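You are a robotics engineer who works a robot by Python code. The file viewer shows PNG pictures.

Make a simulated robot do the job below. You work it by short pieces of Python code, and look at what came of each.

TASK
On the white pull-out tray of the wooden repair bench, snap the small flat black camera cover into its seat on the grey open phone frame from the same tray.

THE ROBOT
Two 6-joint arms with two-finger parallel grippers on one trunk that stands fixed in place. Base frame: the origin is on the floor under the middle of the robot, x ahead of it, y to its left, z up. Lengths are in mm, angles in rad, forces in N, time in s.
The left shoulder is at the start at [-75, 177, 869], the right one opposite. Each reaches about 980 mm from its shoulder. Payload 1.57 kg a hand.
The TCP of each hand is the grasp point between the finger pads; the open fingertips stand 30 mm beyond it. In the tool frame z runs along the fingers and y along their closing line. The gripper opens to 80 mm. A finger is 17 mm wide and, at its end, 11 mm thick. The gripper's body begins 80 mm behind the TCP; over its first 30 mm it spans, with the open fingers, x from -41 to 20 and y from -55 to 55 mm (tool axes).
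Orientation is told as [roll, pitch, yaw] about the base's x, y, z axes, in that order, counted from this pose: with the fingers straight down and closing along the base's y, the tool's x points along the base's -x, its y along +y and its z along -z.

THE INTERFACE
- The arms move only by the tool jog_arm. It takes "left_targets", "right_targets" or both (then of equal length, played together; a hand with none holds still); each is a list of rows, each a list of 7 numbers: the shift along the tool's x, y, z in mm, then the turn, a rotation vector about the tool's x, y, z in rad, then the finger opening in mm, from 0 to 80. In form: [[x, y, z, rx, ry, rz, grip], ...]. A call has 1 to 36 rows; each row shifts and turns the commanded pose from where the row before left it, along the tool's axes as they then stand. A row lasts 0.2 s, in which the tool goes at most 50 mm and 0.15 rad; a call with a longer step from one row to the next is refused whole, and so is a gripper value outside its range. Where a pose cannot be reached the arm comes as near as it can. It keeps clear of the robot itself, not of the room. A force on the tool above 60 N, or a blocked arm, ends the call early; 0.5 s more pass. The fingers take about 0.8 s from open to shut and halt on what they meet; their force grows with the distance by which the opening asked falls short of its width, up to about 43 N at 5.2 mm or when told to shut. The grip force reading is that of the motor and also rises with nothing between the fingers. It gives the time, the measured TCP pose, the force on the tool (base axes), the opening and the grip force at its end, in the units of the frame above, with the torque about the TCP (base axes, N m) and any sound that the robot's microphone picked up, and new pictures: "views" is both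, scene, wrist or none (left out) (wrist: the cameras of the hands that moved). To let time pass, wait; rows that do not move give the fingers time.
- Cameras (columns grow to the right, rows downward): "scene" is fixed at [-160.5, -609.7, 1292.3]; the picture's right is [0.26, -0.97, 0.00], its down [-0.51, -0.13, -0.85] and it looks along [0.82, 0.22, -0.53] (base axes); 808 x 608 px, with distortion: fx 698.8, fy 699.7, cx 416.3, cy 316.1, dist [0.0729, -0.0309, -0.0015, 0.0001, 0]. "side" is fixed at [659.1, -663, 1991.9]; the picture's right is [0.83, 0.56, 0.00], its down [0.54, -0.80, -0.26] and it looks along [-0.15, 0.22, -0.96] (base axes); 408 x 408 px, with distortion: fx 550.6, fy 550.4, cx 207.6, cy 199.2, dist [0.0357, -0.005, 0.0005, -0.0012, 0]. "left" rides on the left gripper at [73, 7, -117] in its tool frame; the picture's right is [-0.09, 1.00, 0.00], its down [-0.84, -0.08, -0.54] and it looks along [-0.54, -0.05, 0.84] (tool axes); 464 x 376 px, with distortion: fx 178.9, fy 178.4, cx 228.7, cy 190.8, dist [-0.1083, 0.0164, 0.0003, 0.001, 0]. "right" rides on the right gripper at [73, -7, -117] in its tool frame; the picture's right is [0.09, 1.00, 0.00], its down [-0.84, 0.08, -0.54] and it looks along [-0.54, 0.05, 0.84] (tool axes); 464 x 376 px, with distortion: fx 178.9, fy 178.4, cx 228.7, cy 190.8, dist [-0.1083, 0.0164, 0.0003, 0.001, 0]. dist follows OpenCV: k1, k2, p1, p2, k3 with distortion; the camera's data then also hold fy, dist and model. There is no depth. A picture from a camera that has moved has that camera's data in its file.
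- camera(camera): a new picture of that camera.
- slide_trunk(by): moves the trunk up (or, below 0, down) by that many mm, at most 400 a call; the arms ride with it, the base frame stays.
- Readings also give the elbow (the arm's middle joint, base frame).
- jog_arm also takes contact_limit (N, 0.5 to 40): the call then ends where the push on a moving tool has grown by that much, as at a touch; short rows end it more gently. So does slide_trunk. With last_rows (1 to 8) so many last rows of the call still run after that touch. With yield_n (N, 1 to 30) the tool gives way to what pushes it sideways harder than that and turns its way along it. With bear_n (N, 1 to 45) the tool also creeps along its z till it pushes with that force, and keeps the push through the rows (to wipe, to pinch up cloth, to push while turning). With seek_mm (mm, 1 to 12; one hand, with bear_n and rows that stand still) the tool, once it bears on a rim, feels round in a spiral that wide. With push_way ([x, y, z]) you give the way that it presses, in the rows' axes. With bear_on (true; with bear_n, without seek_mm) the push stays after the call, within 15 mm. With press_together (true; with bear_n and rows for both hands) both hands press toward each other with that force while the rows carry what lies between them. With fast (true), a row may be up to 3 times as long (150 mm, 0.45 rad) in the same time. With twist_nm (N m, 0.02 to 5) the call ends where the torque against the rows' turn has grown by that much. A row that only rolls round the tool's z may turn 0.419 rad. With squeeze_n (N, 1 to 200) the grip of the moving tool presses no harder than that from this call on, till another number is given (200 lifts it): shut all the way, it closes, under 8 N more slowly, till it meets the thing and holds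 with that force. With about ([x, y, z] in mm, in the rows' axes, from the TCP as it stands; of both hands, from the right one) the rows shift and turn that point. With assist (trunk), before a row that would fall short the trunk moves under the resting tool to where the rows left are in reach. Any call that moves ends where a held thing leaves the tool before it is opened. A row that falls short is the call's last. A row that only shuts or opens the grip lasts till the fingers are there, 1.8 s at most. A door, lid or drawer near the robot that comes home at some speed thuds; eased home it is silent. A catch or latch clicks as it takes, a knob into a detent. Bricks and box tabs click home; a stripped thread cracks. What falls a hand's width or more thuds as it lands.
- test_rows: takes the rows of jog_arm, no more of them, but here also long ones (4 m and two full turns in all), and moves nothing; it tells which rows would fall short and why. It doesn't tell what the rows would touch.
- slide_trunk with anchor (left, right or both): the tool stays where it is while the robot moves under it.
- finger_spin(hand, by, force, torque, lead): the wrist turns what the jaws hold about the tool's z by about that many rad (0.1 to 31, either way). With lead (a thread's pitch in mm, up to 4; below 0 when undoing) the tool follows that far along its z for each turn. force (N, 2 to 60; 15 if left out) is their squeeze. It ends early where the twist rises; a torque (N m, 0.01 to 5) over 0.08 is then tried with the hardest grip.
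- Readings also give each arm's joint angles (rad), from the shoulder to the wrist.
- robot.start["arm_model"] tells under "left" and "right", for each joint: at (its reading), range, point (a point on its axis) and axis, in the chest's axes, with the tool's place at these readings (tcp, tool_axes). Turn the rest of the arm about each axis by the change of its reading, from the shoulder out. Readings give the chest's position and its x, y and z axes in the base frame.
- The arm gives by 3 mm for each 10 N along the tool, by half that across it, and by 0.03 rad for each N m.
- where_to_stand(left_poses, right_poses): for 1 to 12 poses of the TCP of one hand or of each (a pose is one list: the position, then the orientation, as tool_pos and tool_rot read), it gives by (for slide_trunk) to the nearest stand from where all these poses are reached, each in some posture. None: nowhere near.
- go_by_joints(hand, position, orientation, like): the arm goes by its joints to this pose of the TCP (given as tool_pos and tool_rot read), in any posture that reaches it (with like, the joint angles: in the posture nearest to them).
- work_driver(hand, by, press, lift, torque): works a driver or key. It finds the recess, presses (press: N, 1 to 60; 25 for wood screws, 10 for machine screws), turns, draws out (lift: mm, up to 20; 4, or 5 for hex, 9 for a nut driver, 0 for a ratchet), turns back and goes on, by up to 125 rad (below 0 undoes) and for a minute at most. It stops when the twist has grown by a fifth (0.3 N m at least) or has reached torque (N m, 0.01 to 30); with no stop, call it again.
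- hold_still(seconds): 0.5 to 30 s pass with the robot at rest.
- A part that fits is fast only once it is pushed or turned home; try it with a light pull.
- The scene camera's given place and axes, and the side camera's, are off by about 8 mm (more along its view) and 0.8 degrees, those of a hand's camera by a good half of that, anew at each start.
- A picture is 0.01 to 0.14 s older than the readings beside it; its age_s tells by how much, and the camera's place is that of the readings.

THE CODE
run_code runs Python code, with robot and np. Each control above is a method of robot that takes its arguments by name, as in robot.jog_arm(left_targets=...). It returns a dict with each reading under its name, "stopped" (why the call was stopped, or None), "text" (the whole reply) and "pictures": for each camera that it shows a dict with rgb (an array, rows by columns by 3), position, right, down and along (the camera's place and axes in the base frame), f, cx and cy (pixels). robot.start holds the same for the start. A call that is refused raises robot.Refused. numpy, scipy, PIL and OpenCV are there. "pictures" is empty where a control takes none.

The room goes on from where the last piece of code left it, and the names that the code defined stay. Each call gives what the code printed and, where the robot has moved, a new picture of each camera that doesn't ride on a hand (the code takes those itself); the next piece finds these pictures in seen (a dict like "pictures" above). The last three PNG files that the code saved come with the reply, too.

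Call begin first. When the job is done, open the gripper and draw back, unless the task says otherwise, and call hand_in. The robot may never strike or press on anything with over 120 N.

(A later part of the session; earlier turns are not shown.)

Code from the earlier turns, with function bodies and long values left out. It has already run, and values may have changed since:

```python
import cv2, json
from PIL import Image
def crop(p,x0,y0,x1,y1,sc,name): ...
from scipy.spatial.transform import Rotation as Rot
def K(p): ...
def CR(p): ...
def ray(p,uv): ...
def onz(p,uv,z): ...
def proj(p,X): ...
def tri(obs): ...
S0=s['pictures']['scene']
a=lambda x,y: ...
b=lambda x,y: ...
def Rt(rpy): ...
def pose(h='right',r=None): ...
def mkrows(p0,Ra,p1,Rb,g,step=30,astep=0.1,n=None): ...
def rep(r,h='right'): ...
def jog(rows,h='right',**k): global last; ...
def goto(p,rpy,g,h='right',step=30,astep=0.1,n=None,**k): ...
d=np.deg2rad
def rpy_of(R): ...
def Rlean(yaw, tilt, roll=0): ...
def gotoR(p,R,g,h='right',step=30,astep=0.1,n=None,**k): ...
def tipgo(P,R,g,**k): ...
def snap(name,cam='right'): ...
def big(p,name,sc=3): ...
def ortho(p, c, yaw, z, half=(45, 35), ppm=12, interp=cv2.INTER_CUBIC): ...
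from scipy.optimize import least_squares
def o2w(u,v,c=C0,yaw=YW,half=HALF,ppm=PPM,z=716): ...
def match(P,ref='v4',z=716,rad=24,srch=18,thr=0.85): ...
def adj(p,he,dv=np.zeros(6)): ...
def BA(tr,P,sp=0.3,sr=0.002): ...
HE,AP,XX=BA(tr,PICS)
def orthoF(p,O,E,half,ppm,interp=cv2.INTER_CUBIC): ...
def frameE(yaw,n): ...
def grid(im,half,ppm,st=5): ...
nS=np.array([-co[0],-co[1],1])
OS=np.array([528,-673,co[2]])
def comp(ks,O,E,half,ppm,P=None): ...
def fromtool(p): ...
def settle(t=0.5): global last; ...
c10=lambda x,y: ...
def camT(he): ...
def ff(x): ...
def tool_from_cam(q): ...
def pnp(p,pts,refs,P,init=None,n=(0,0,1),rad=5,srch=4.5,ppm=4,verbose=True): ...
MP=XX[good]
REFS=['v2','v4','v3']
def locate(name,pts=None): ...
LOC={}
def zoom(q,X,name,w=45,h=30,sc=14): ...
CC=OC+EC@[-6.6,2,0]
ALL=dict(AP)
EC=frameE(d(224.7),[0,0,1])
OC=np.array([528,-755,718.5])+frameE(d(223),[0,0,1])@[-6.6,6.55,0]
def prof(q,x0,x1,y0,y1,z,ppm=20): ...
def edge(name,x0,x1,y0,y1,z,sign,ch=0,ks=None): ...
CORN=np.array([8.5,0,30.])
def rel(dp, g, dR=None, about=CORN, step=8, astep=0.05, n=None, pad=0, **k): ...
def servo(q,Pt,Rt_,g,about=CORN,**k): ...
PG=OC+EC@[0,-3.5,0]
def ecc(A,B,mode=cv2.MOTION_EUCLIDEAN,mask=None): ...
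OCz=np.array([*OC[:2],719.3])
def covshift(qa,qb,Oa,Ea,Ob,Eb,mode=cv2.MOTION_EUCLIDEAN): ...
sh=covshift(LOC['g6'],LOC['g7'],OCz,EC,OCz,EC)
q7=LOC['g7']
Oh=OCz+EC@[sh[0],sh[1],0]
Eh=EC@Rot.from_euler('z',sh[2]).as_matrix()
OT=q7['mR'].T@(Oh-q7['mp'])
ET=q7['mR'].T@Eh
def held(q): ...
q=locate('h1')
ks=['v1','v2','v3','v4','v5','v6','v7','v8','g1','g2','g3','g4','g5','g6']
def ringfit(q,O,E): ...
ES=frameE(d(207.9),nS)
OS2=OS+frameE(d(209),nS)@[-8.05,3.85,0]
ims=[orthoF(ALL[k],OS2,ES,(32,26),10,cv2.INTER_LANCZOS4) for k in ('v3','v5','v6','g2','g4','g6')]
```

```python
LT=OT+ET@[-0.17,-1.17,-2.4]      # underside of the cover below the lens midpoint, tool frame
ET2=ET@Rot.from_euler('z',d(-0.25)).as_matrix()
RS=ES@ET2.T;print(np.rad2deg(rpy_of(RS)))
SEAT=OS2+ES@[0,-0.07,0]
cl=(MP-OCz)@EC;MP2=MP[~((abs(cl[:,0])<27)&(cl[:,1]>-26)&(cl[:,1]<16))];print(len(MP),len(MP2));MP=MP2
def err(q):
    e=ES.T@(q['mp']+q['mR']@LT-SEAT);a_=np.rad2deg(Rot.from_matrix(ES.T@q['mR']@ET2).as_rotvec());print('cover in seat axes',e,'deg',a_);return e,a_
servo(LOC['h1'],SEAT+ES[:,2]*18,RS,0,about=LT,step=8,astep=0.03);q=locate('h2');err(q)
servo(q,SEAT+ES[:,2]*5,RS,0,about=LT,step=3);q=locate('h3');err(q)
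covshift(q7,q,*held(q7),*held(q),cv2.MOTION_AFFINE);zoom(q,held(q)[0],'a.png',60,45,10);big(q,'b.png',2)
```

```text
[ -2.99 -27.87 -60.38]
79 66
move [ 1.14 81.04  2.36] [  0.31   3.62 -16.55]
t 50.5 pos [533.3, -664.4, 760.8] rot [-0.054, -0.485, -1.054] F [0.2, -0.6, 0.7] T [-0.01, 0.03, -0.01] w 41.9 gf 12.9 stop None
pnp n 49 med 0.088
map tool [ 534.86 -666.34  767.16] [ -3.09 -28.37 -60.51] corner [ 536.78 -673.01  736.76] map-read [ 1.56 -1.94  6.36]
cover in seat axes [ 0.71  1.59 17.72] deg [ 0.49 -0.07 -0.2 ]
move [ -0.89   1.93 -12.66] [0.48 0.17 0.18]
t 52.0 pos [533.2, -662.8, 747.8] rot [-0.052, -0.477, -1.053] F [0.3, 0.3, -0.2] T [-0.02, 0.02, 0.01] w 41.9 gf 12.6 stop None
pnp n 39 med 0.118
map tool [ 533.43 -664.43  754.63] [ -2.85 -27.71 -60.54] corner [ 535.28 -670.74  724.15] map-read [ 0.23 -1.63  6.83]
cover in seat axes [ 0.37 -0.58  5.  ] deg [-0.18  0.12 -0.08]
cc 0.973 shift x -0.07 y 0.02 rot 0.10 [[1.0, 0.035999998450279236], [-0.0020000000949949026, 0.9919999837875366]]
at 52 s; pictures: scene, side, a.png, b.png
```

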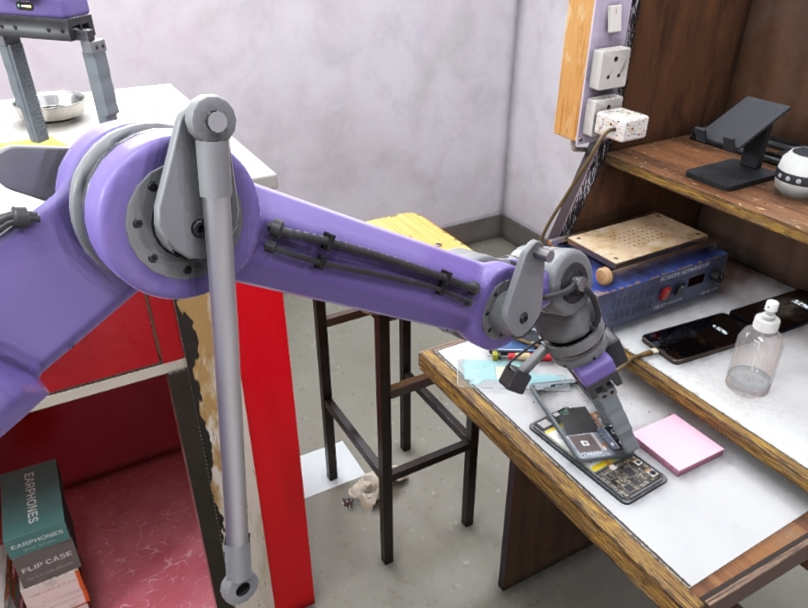

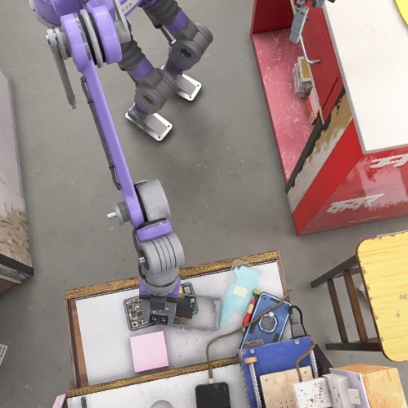

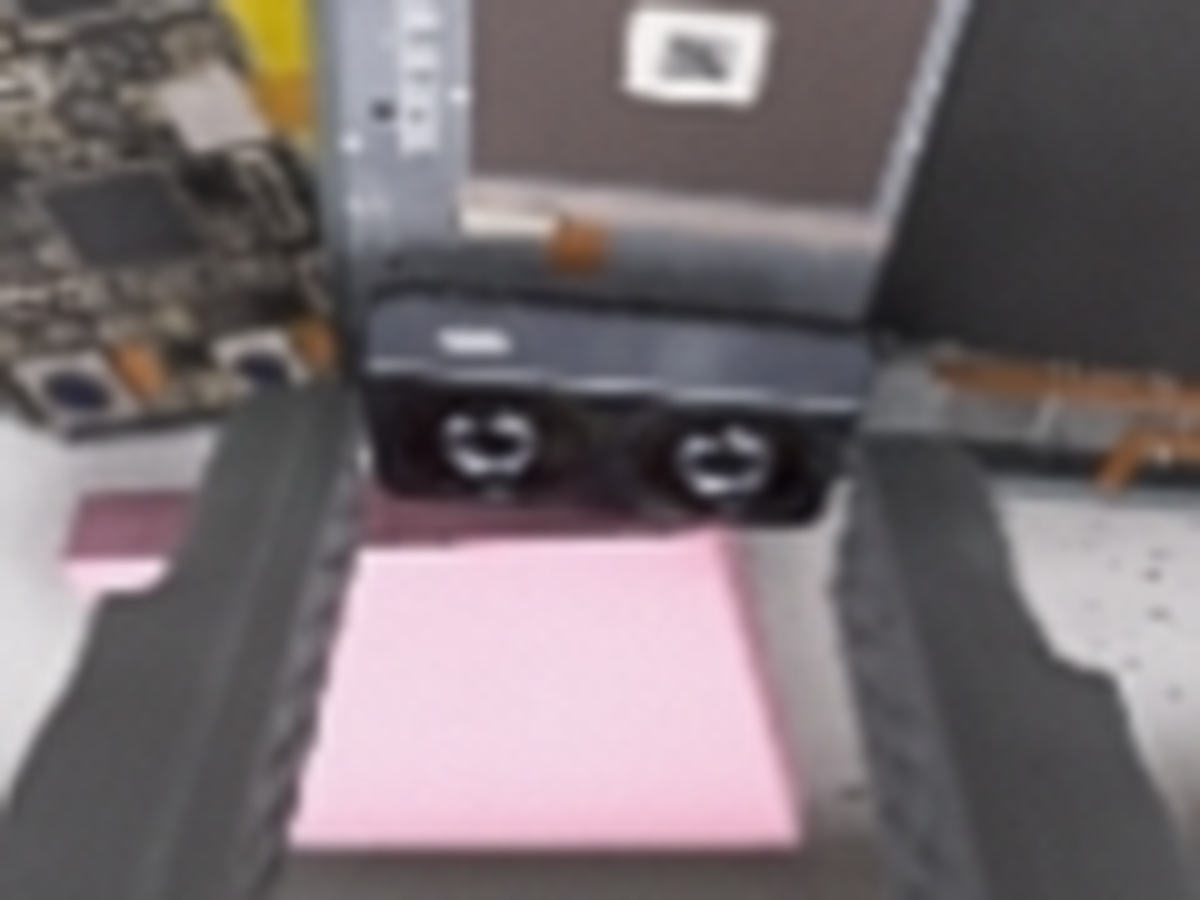

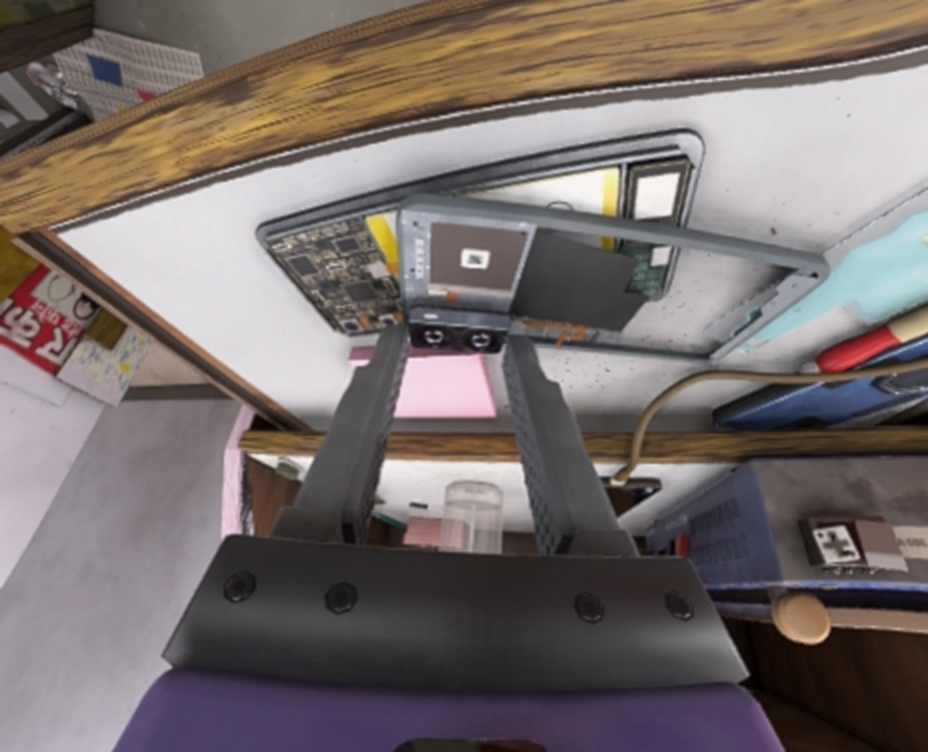

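```python
def nudge(q,h,gain=1,**k):
    e=q['mp']+q['mR']@LT-(SEAT+ES[:,2]*h);return rel(-e*gain,0,about=LT,step=1,pad=3,**k)
nudge(q,2.0);q=locate('h4');e,_=err(q)
for i in range(3):
    if np.hypot(*e[:2])<0.25: break
    nudge(q,1.3,0.8);q=locate('h5');e,_=err(q)
zoom(q,held(q)[0],'a.png',60,45,10)
```

```text
t 53.5 pos [533.8, -664.0, 746.2] rot [-0.052, -0.477, -1.053] F [0.8, -0.1, -0.9] T [-0.02, 0.04, 0.02] w 41.9 gf 12.2 stop None
pnp n 37 med 0.084
map tool [ 533.6  -664.73  752.43] [ -2.8  -27.84 -60.48] corner [ 535.52 -671.09  721.97] map-read [-0.2  -0.73  6.23]
cover in seat axes [ 0.22 -0.08  2.84] deg [-0.04  0.17 -0.  ]
at 54 s; pictures: scene, side, a.png
```

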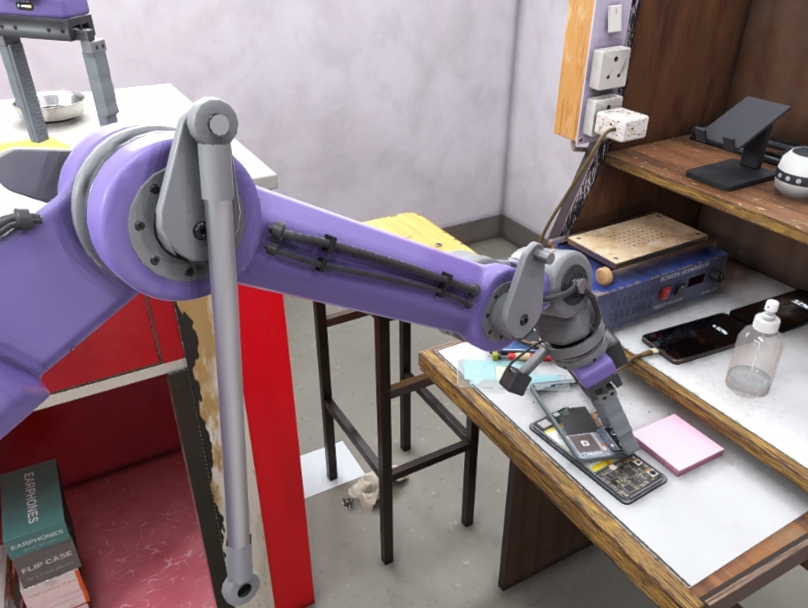

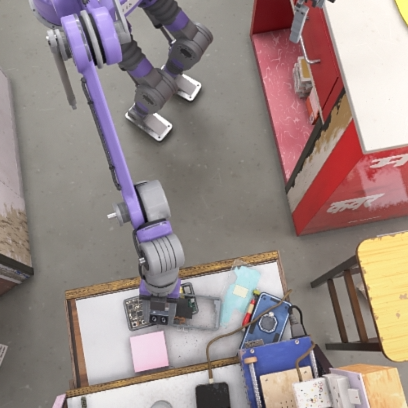

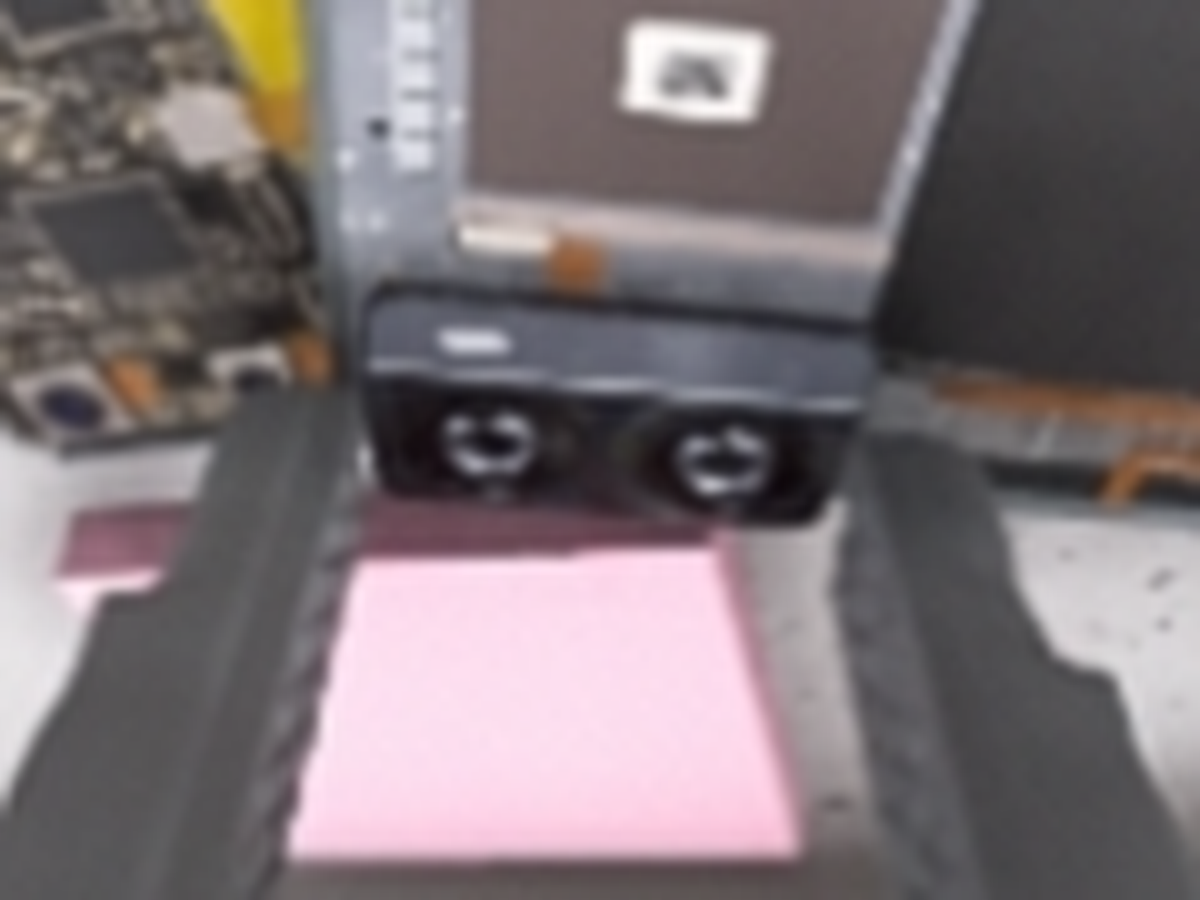

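```python
def snd(r):
    for l in r['text'].split('\n'):
        if any(w in l.lower() for w in ('sound','click','heard','thud','crack','snap')): print('>>',l)
r=nudge(q,1.0,1,contact_limit=2);snd(r);q=locate('h5');e,_=err(q)
if np.hypot(*e[:2])>0.3:
    r=nudge(q,0.8,0.8,contact_limit=2);snd(r);q=locate('h5');e,_=err(q)
zoom(q,held(q)[0],'a.png',60,45,10)
```

```text
t 54.7 pos [532.2, -663.8, 743.8] rot [-0.052, -0.477, -1.053] F [0.5, -0.6, -0.2] T [0.03, -0.01, 0.02] w 41.9 gf 12.7 stop None
pnp n 34 med 0.107
map tool [ 533.71 -665.    750.07] [ -2.95 -27.85 -60.55] corner [ 535.55 -671.41  719.61] map-read [ 1.51 -1.2   6.27]
cover in seat axes [0.24 0.32 0.49] deg [-0.03  0.04 -0.15]
t 55.7 pos [532.8, -662.9, 744.3] rot [-0.052, -0.477, -1.053] F [-0.5, -0.6, 0.2] T [0.01, -0.02, -0.02] w 41.9 gf 12.4 stop None
pnp n 37 med 0.104
map tool [ 534.61 -664.61  750.23] [ -2.94 -27.89 -60.53] corner [ 536.47 -671.03  719.78] map-read [ 1.81 -1.71  5.93]
cover in seat axes [-0.75  0.4   0.71] deg [ 0.    0.04 -0.12]
at 56 s; pictures: scene, side, a.png
```

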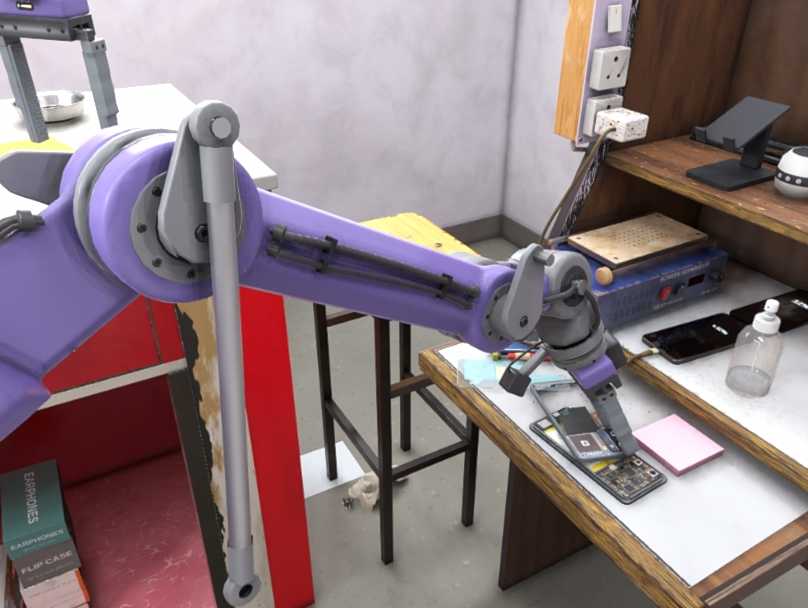

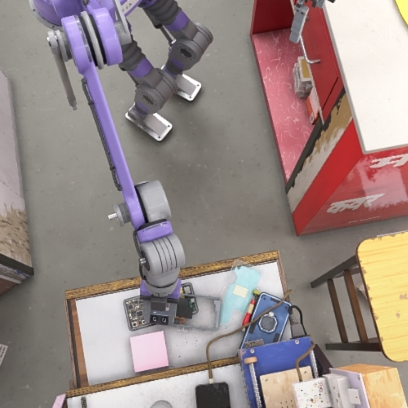

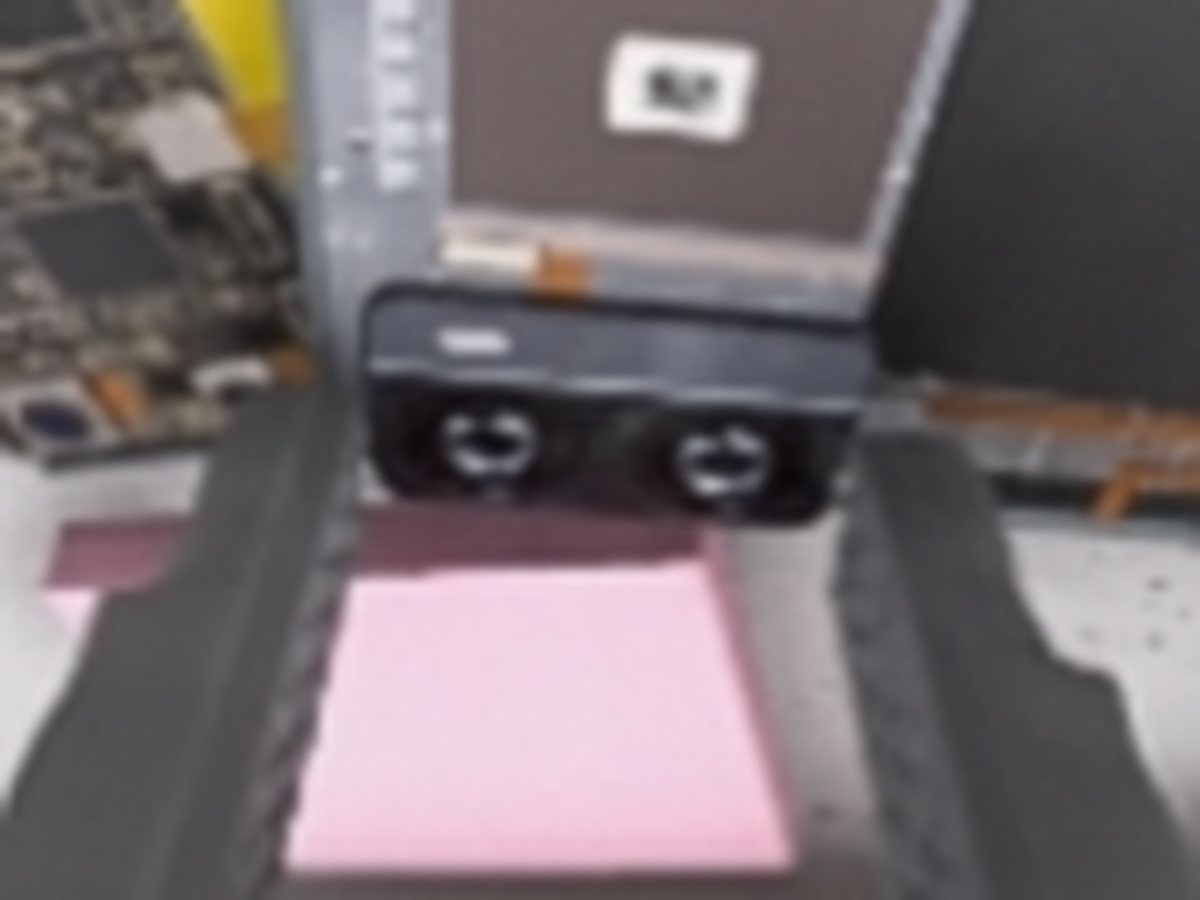

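```python
for i in range(8):
    if np.hypot(*e[:2])<0.28 and e[2]<1: break
    r=nudge(q,0.6,0.5);snd(r);q=locate('h5');e,_=err(q)
```

```text
t 56.6 pos [533.3, -663.2, 742.9] rot [-0.052, -0.477, -1.053] F [-0.1, -0.1, 0.3] T [0.05, -0.01, -0.03] w 41.9 gf 12.4 stop None
pnp n 35 med 0.102
map tool [ 533.69 -664.97  750.1 ] [ -2.96 -27.83 -60.53] corner [ 535.53 -671.37  719.64] map-read [ 0.39 -1.77  7.2 ]
cover in seat axes [0.23 0.27 0.51] deg [-0.05  0.03 -0.13]
t 57.5 pos [533.3, -663.2, 742.9] rot [-0.052, -0.477, -1.053] F [1.1, 1.1, -0.1] T [-0.02, 0.0, -0.01] w 41.9 gf 12.8 stop None
pnp n 34 med 0.104
map tool [ 533.71 -664.94  750.11] [ -2.94 -27.82 -60.53] corner [ 535.55 -671.33  719.65] map-read [ 0.41 -1.74  7.21]
cover in seat axes [0.2  0.25 0.53] deg [-0.06  0.05 -0.12]
t 58.4 pos [532.2, -662.5, 743.7] rot [-0.052, -0.477, -1.053] F [-0.8, -0.3, -0.2] T [0.04, 0.04, -0.01] w 41.9 gf 12.7 stop None
pnp n 35 med 0.102
map tool [ 533.48 -664.02  750.15] [ -2.91 -27.88 -60.6 ] corner [ 535.35 -670.43  719.69] map-read [ 1.28 -1.52  6.45]
cover in seat axes [-0.04 -0.65  0.55] deg [-0.    0.07 -0.18]
t 59.3 pos [532.3, -663.2, 744.7] rot [-0.052, -0.477, -1.053] F [0.8, -0.6, 0.3] T [0.0, 0.01, 0.03] w 41.9 gf 12.7 stop None
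pnp n 35 med 0.099
map tool [ 533.67 -664.9   750.15] [ -2.92 -27.83 -60.51] corner [ 535.53 -671.28  719.69] map-read [ 1.37 -1.7   5.45]
cover in seat axes [0.2  0.19 0.56] deg [-0.05  0.07 -0.09]
at 59 s; pictures: scene, side
```

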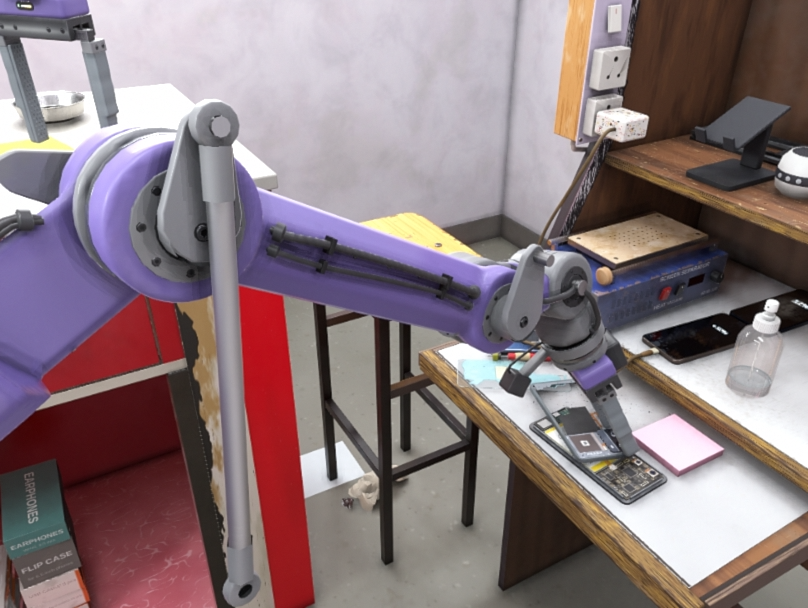

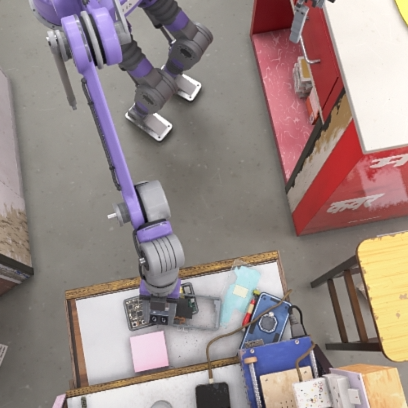

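```python
r=rel(-ES[:,2]*3,0,n=15,contact_limit=2.5);snd(r)
r=settle(1);snd(r);q=locate('h6');e,_=err(q);covshift(q7,q,*held(q7),*held(q),cv2.MOTION_AFFINE);zoom(q,held(q)[0],'a.png',60,45,10)
```

```text
t 60.8 pos [532.3, -663.0, 744.6] rot [-0.052, -0.477, -1.053] F [-0.7, 0.6, 0.1] T [0.04, 0.0, 0.01] w 41.9 gf 12.2 stop stopped in row 5 (right hand): the force on the tool changed by as much as was asked; the commanded pose now lies on the row's line, as far along as the tool got
>> heard: snap
t 61.8 pos [532.3, -663.1, 744.7] rot [-0.052, -0.477, -1.053] F [0.3, -0.4, 0.2] T [0.01, -0.02, 0.01] w 41.9 gf 12.6 stop None
pnp n 34 med 0.133
map tool [ 533.83 -663.34  750.38] [ -3.59 -28.24 -60.19] corner [ 535.51 -670.07  719.99] map-read [ 1.53 -0.24  5.68]
cover in seat axes [-0.34 -0.9   0.85] deg [ 0.37 -0.52 -0.13]
cc 0.966 shift x -0.05 y 0.06 rot 0.08 [[0.996999979019165, 0.03099999949336052], [-0.0010000000474974513, 0.9950000047683716]]
at 62 s; pictures: scene, side, a.png
```

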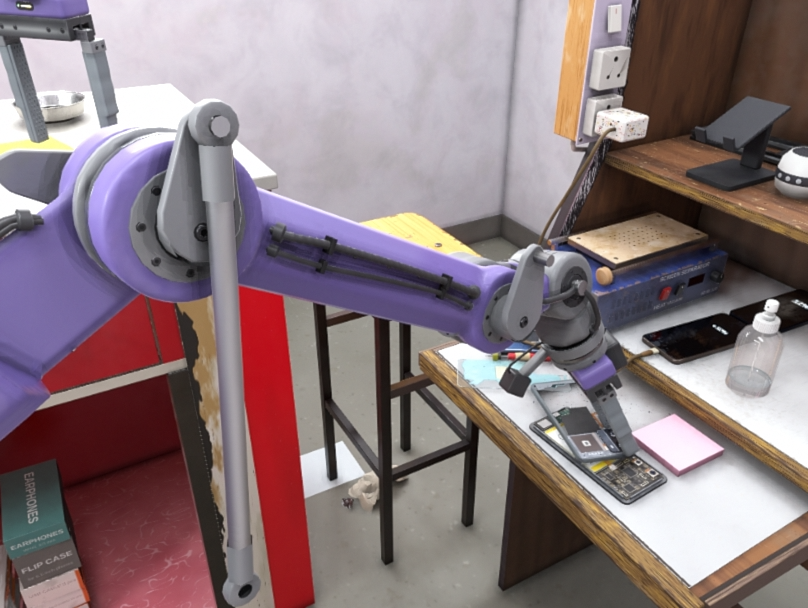

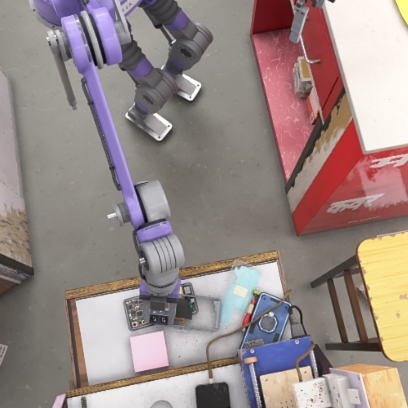

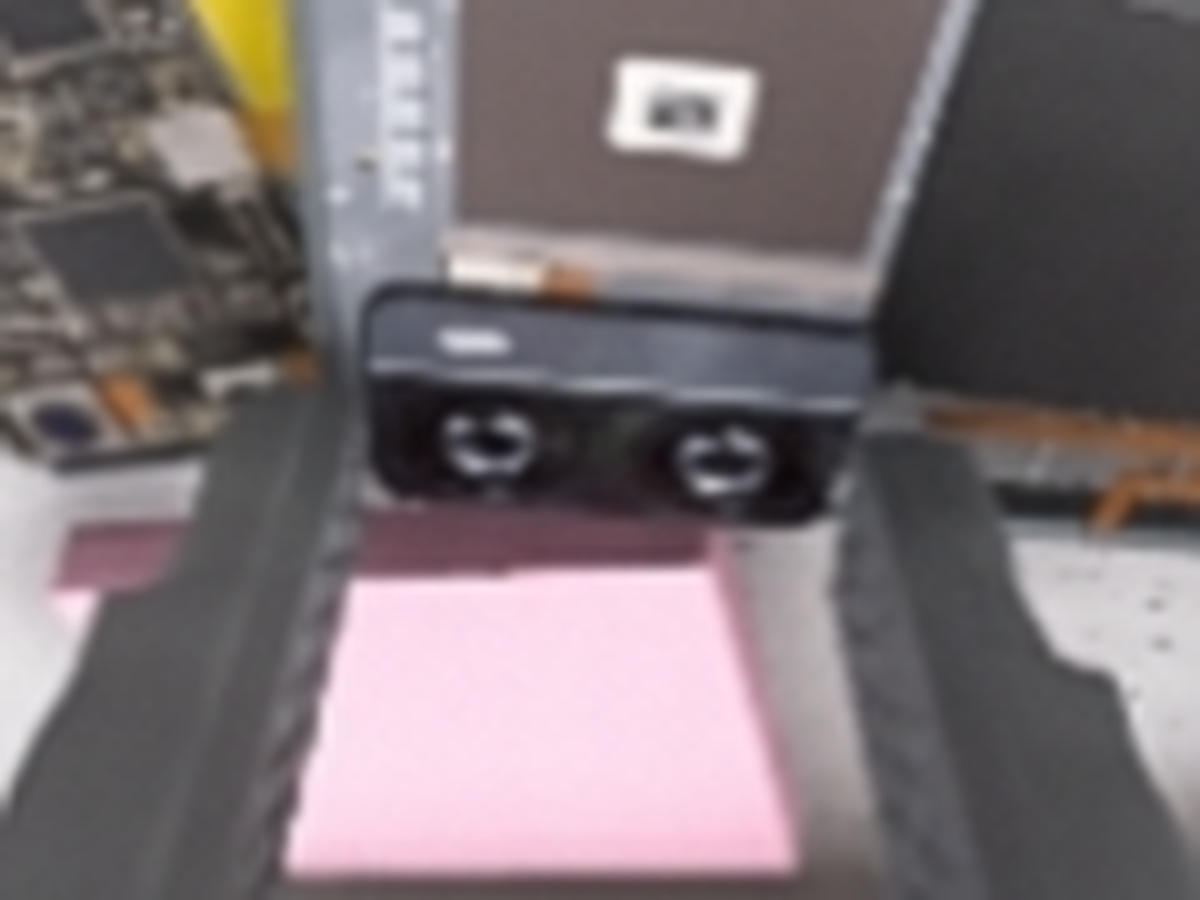

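```python
sc_=(MP-OS2)@ES;FRM=MP[(abs(sc_[:,2])<0.5)&(sc_[:,1]<-22)&(sc_[:,0]<26)];PCB=MP[(sc_[:,0]>28)&(MP[:,2]<714.5)];print(len(FRM),len(PCB))
# dense points on the frame's plate
FRM=np.array([OS2+ES@[x,y,0] for x,y in [(-18,-26),(-18,-33),(-18,-55),(-6,-38),(2,-38),(-6,-44),(2,-44),(-2,-41),(14,-27),(18,-29),(18,-35),(18,-41),(18,-47),(18,-53),(14,-56),(21,-26),(-10,-57),(-16,-57)]])
def both(name):
    p=snap(name);out=[]
    for pts,n in ((FRM,nS),(PCB,(0,0,1))):
        q=pnp(p,pts,REFS,AP,n=n,rad=4.5,srch=6);q['mp'],q['mR']=tool_from_cam(q);err(q);out.append(q)
    LOC[name]=out[0];return out
qf,qp=both('k1')
r=rel([0,0,3],0,n=6,pad=3);snd(r);qf2,qp2=both('k2')
ims=[np.array(Image.fromarray(x['rgb']).crop((170,80,430,200)).resize((1300,600),Image.LANCZOS)) for x in (qf,qf2)]
Image.fromarray(np.vstack(ims)).save('a.png')
```

```text
11 34
pnp n 15 med 0.056
cover in seat axes [-0.4  -1.43  0.11] deg [-0.71  0.32  0.03]
pnp n 23 med 0.102
cover in seat axes [-0.2  -0.51  1.17] deg [-0.68 -0.02 -0.34]
t 63.6 pos [533.0, -663.3, 746.5] rot [-0.052, -0.477, -1.053] F [-0.8, -0.5, -1.3] T [-0.03, 0.0, -0.03] w 41.9 gf 12.4 stop None
pnp n 15 med 0.053
cover in seat axes [-0.37 -1.46  0.19] deg [-0.7   0.41  0.04]
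pnp n 25 med 0.117
cover in seat axes [-0.13 -0.76  3.48] deg [-0.78  0.1  -0.29]
at 64 s; pictures: scene, side, a.png
```

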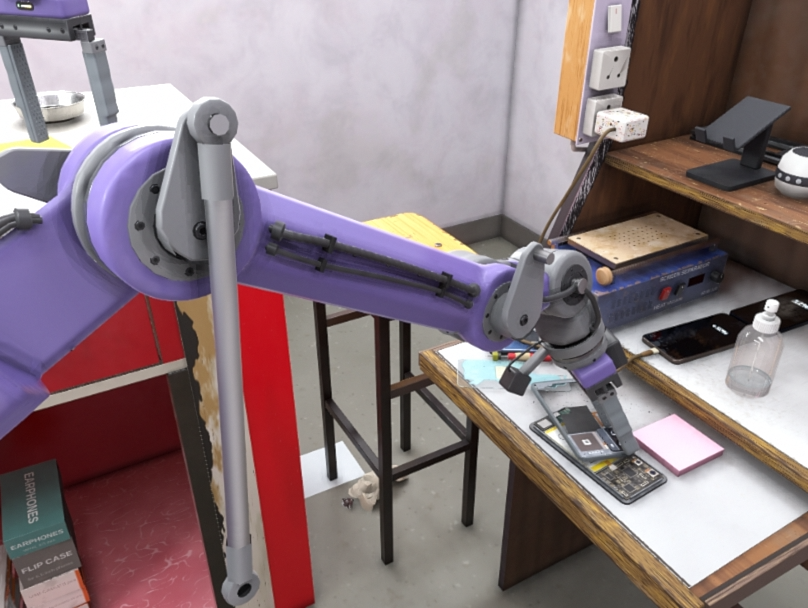

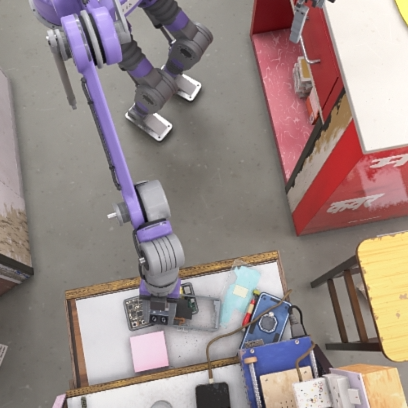

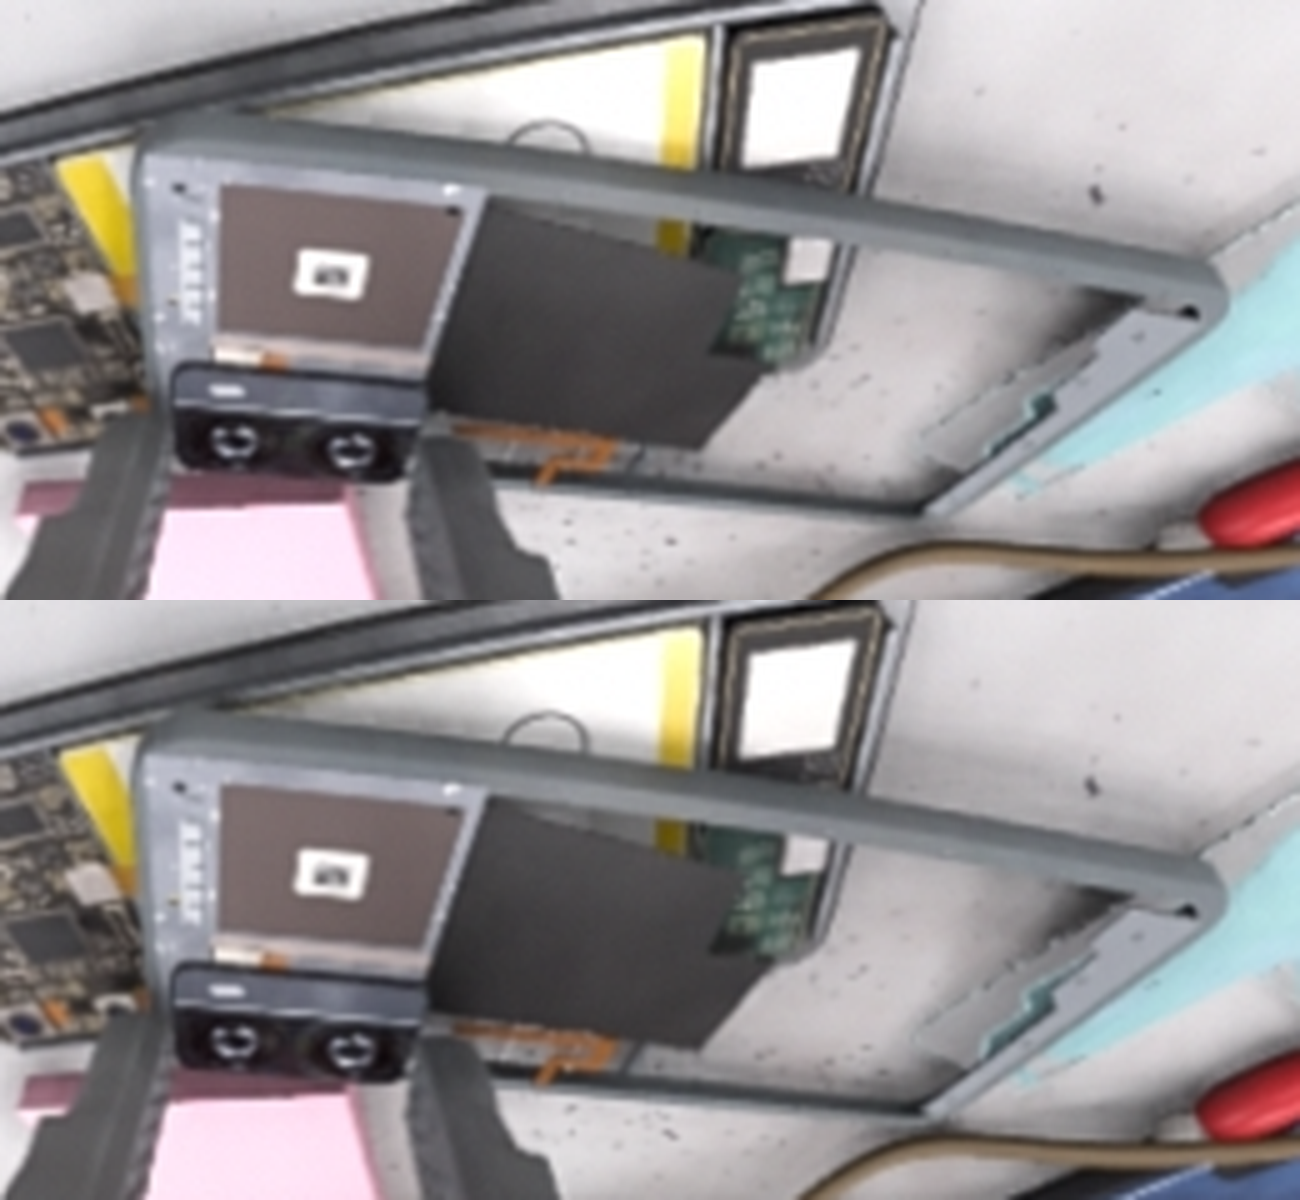

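```python
r=rel([0,0,-5],0,n=25,contact_limit=4);snd(r)
r=settle(0.8);snd(r);qf3,qp3=both('k3')
```

```text
t 68.1 pos [531.9, -662.7, 743.5] rot [-0.052, -0.479, -1.053] F [-0.1, 0.1, 1.0] T [-0.03, -0.03, 0.03] w 41.9 gf 12.6 stop stopped in row 20 (right hand): the force on the tool changed by as much as was asked; the commanded pose now lies on the row's line, as far along as the tool got
t 68.9 pos [532.0, -662.8, 743.5] rot [-0.052, -0.477, -1.053] F [-0.5, 0.3, 1.3] T [0.02, 0.0, -0.01] w 42.2 gf 12.6 stop None
pnp n 15 med 0.067
cover in seat axes [-0.39 -1.4   0.12] deg [-0.58  0.32  0.06]
pnp n 24 med 0.107
cover in seat axes [-0.2  -0.97  1.49] deg [-0.57  0.13 -0.2 ]
at 69 s; pictures: scene, side
```

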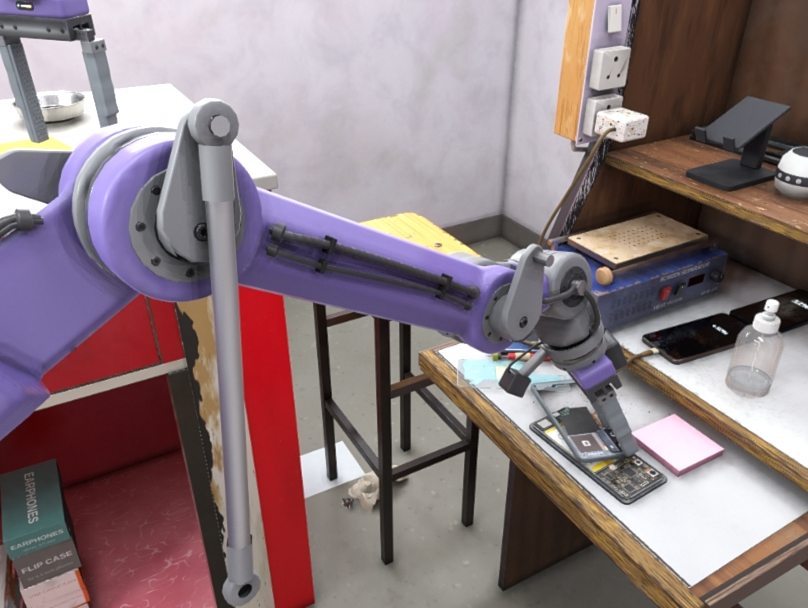

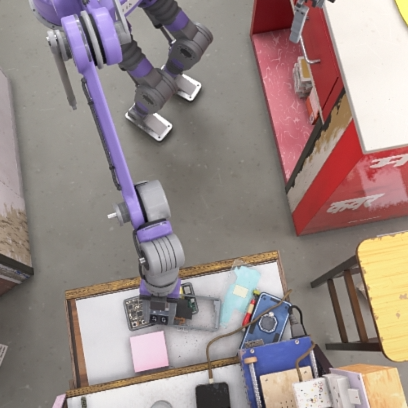

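```python
r=rel([0,0,0.5],0,n=2,pad=1);snd(r)
r=jog([[0,0,0,0,0,0,47]]*4);snd(r)
r=rel([0,0,8],47,n=6);snd(r)
r=rel([5,-35,35],70,step=10,pad=3);snd(r)
p=snap('e1');qe=pnp(p,FRM,REFS,AP,n=nS,rad=4.5,srch=6)
Image.fromarray(grid(orthoF(qe,OS2+ES[:,2]*2.4,ES,(35,32),16,cv2.INTER_LANCZOS4),(35,32),16)).save('a.png');big(p,'b.png',2.5)
```

```text
t 69.5 pos [532.0, -662.8, 743.5] rot [-0.052, -0.477, -1.053] F [0.7, 0.6, 0.0] T [-0.02, -0.01, 0.01] w 42.2 gf 13.3 stop None
t 70.7 pos [532.0, -662.8, 743.5] rot [-0.052, -0.477, -1.053] F [-0.5, -0.5, -0.2] T [0.01, 0.04, 0.04] w 47.0 gf 0.0 stop None
t 72.2 pos [530.8, -663.6, 752.0] rot [-0.052, -0.477, -1.053] F [0.1, 0.3, 0.3] T [0.01, -0.03, -0.01] w 47.0 gf 0.1 stop None
t 73.9 pos [537.8, -698.6, 787.2] rot [-0.052, -0.477, -1.053] F [-0.4, -1.0, -0.1] T [0.03, 0.0, -0.02] w 70.2 gf 0.0 stop None
pnp n 15 med 0.04
at 74 s; pictures: scene, side, a.png, b.png
```

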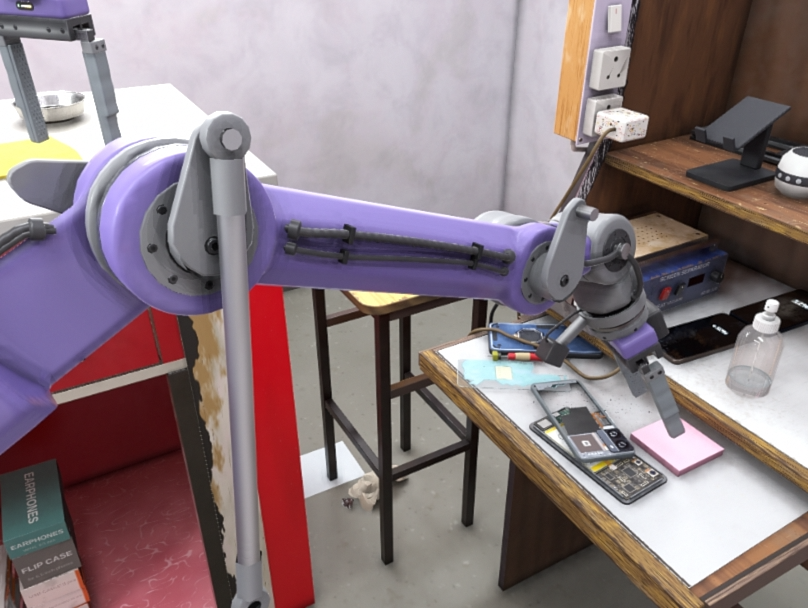

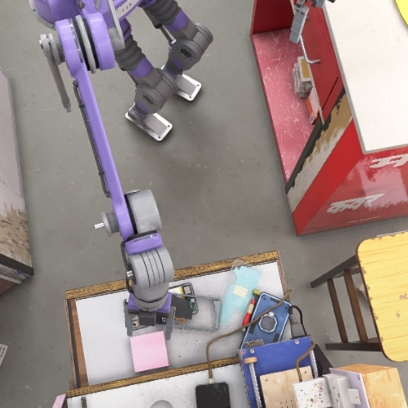

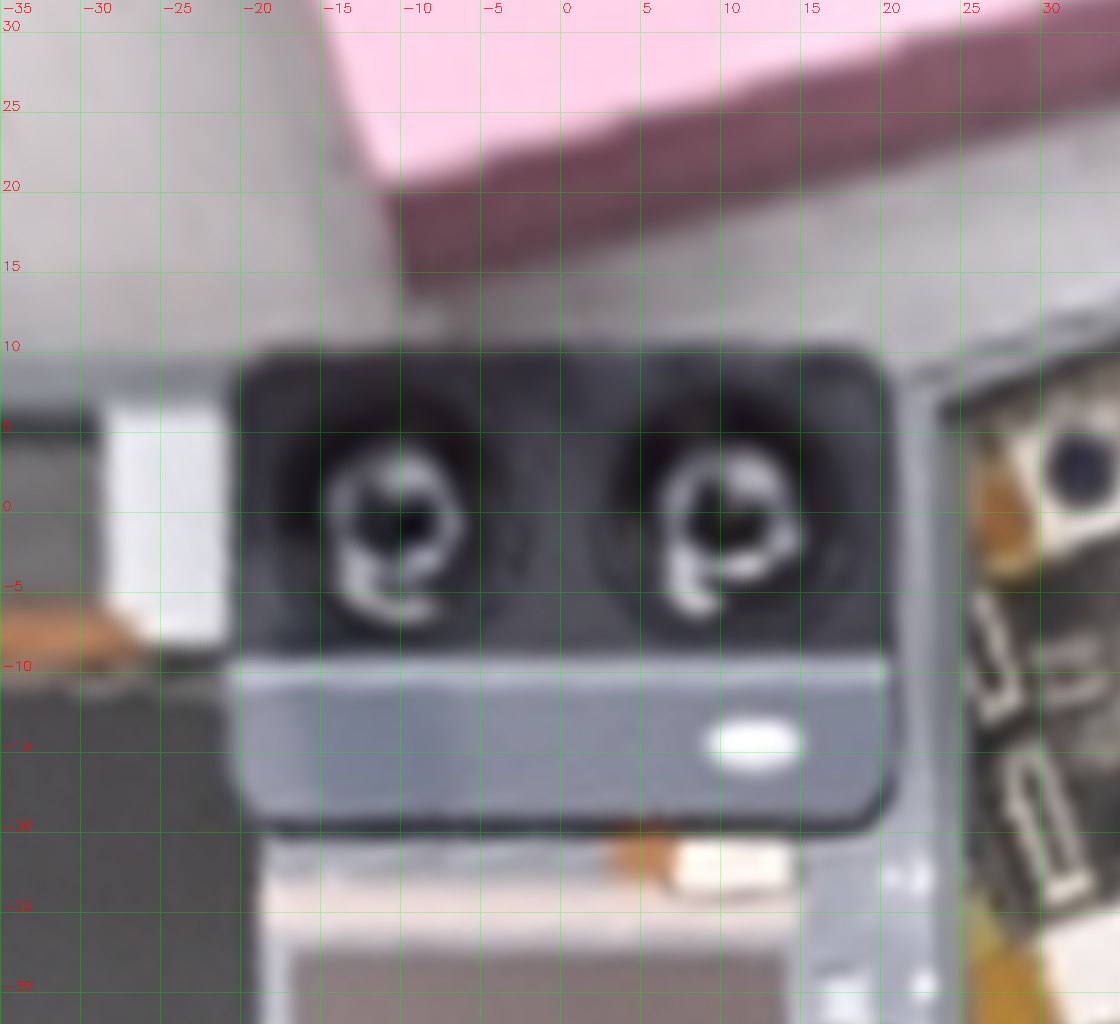

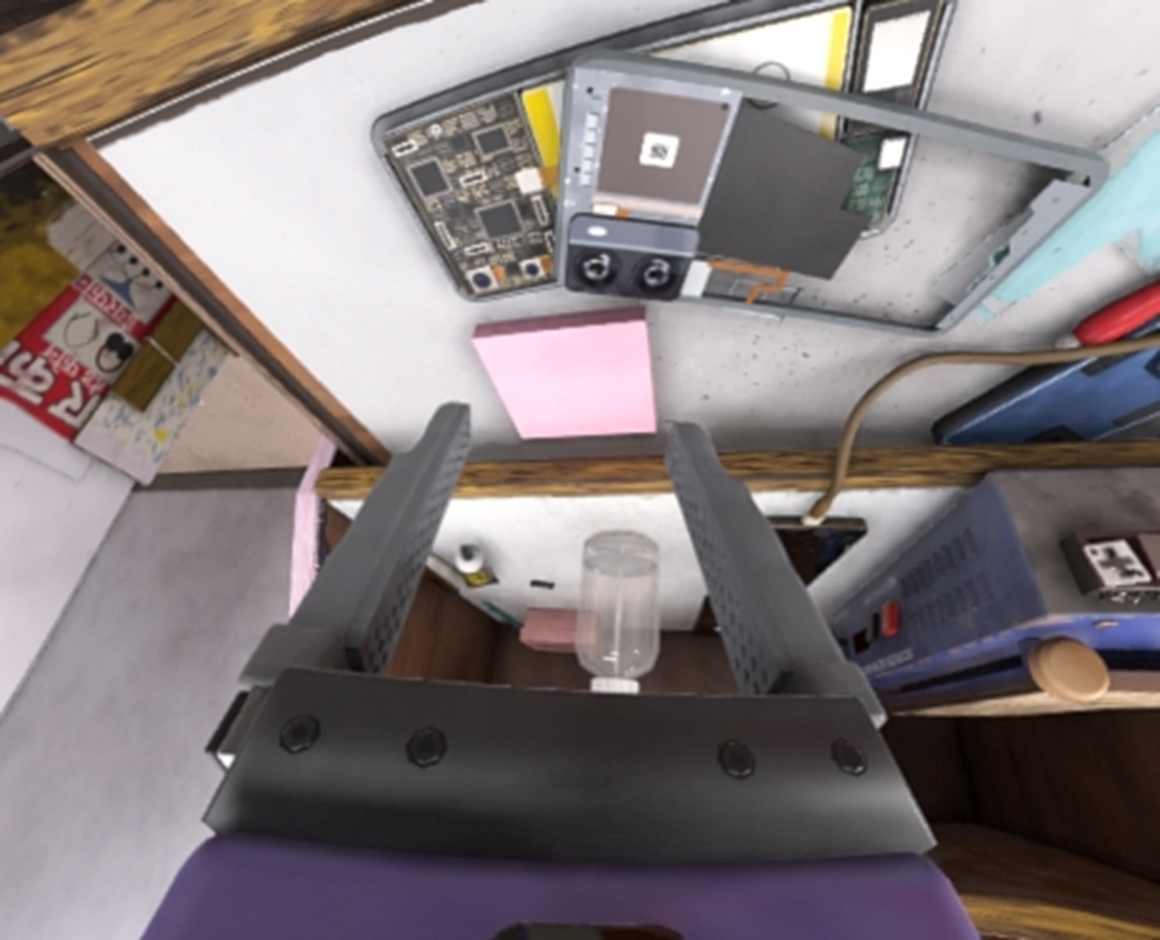

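```python
r=tipgo([470,-630,880],Rlean(d(-47),d(15)),80,step=20);snd(r)
r=goto([300,-380,1060],[0,0,d(-20)],80,step=35);snd(r)
r=settle(2);snd(r)
S1=robot.camera(camera='scene')['pictures']['scene']
ims=[np.array(Image.fromarray(x['rgb']).crop((440,280,808,520)).resize((1104,720),Image.LANCZOS)) for x in (S0,S1)]
Image.fromarray(np.vstack(ims)).save('a.png')
```

```text
t 76.2 pos [464.6, -624.8, 909.6] rot [-0.001, -0.262, -0.822] F [0.7, 0.5, -0.6] T [0.02, 0.02, 0.0] w 80.0 gf 0.1 stop None
t 78.6 pos [300.5, -381.6, 1061.0] rot [-0.002, 0.006, -0.346] F [-0.2, 0.3, -0.3] T [-0.06, 0.0, 0.0] w 80.0 gf 0.1 stop None
t 80.6 pos [300.4, -382.1, 1060.8] rot [0.0, 0.007, -0.348] F [0.1, -0.4, -0.6] T [0.0, -0.01, -0.01] w 80.0 gf 0.1 stop None
at 81 s; pictures: scene, side, a.png
```

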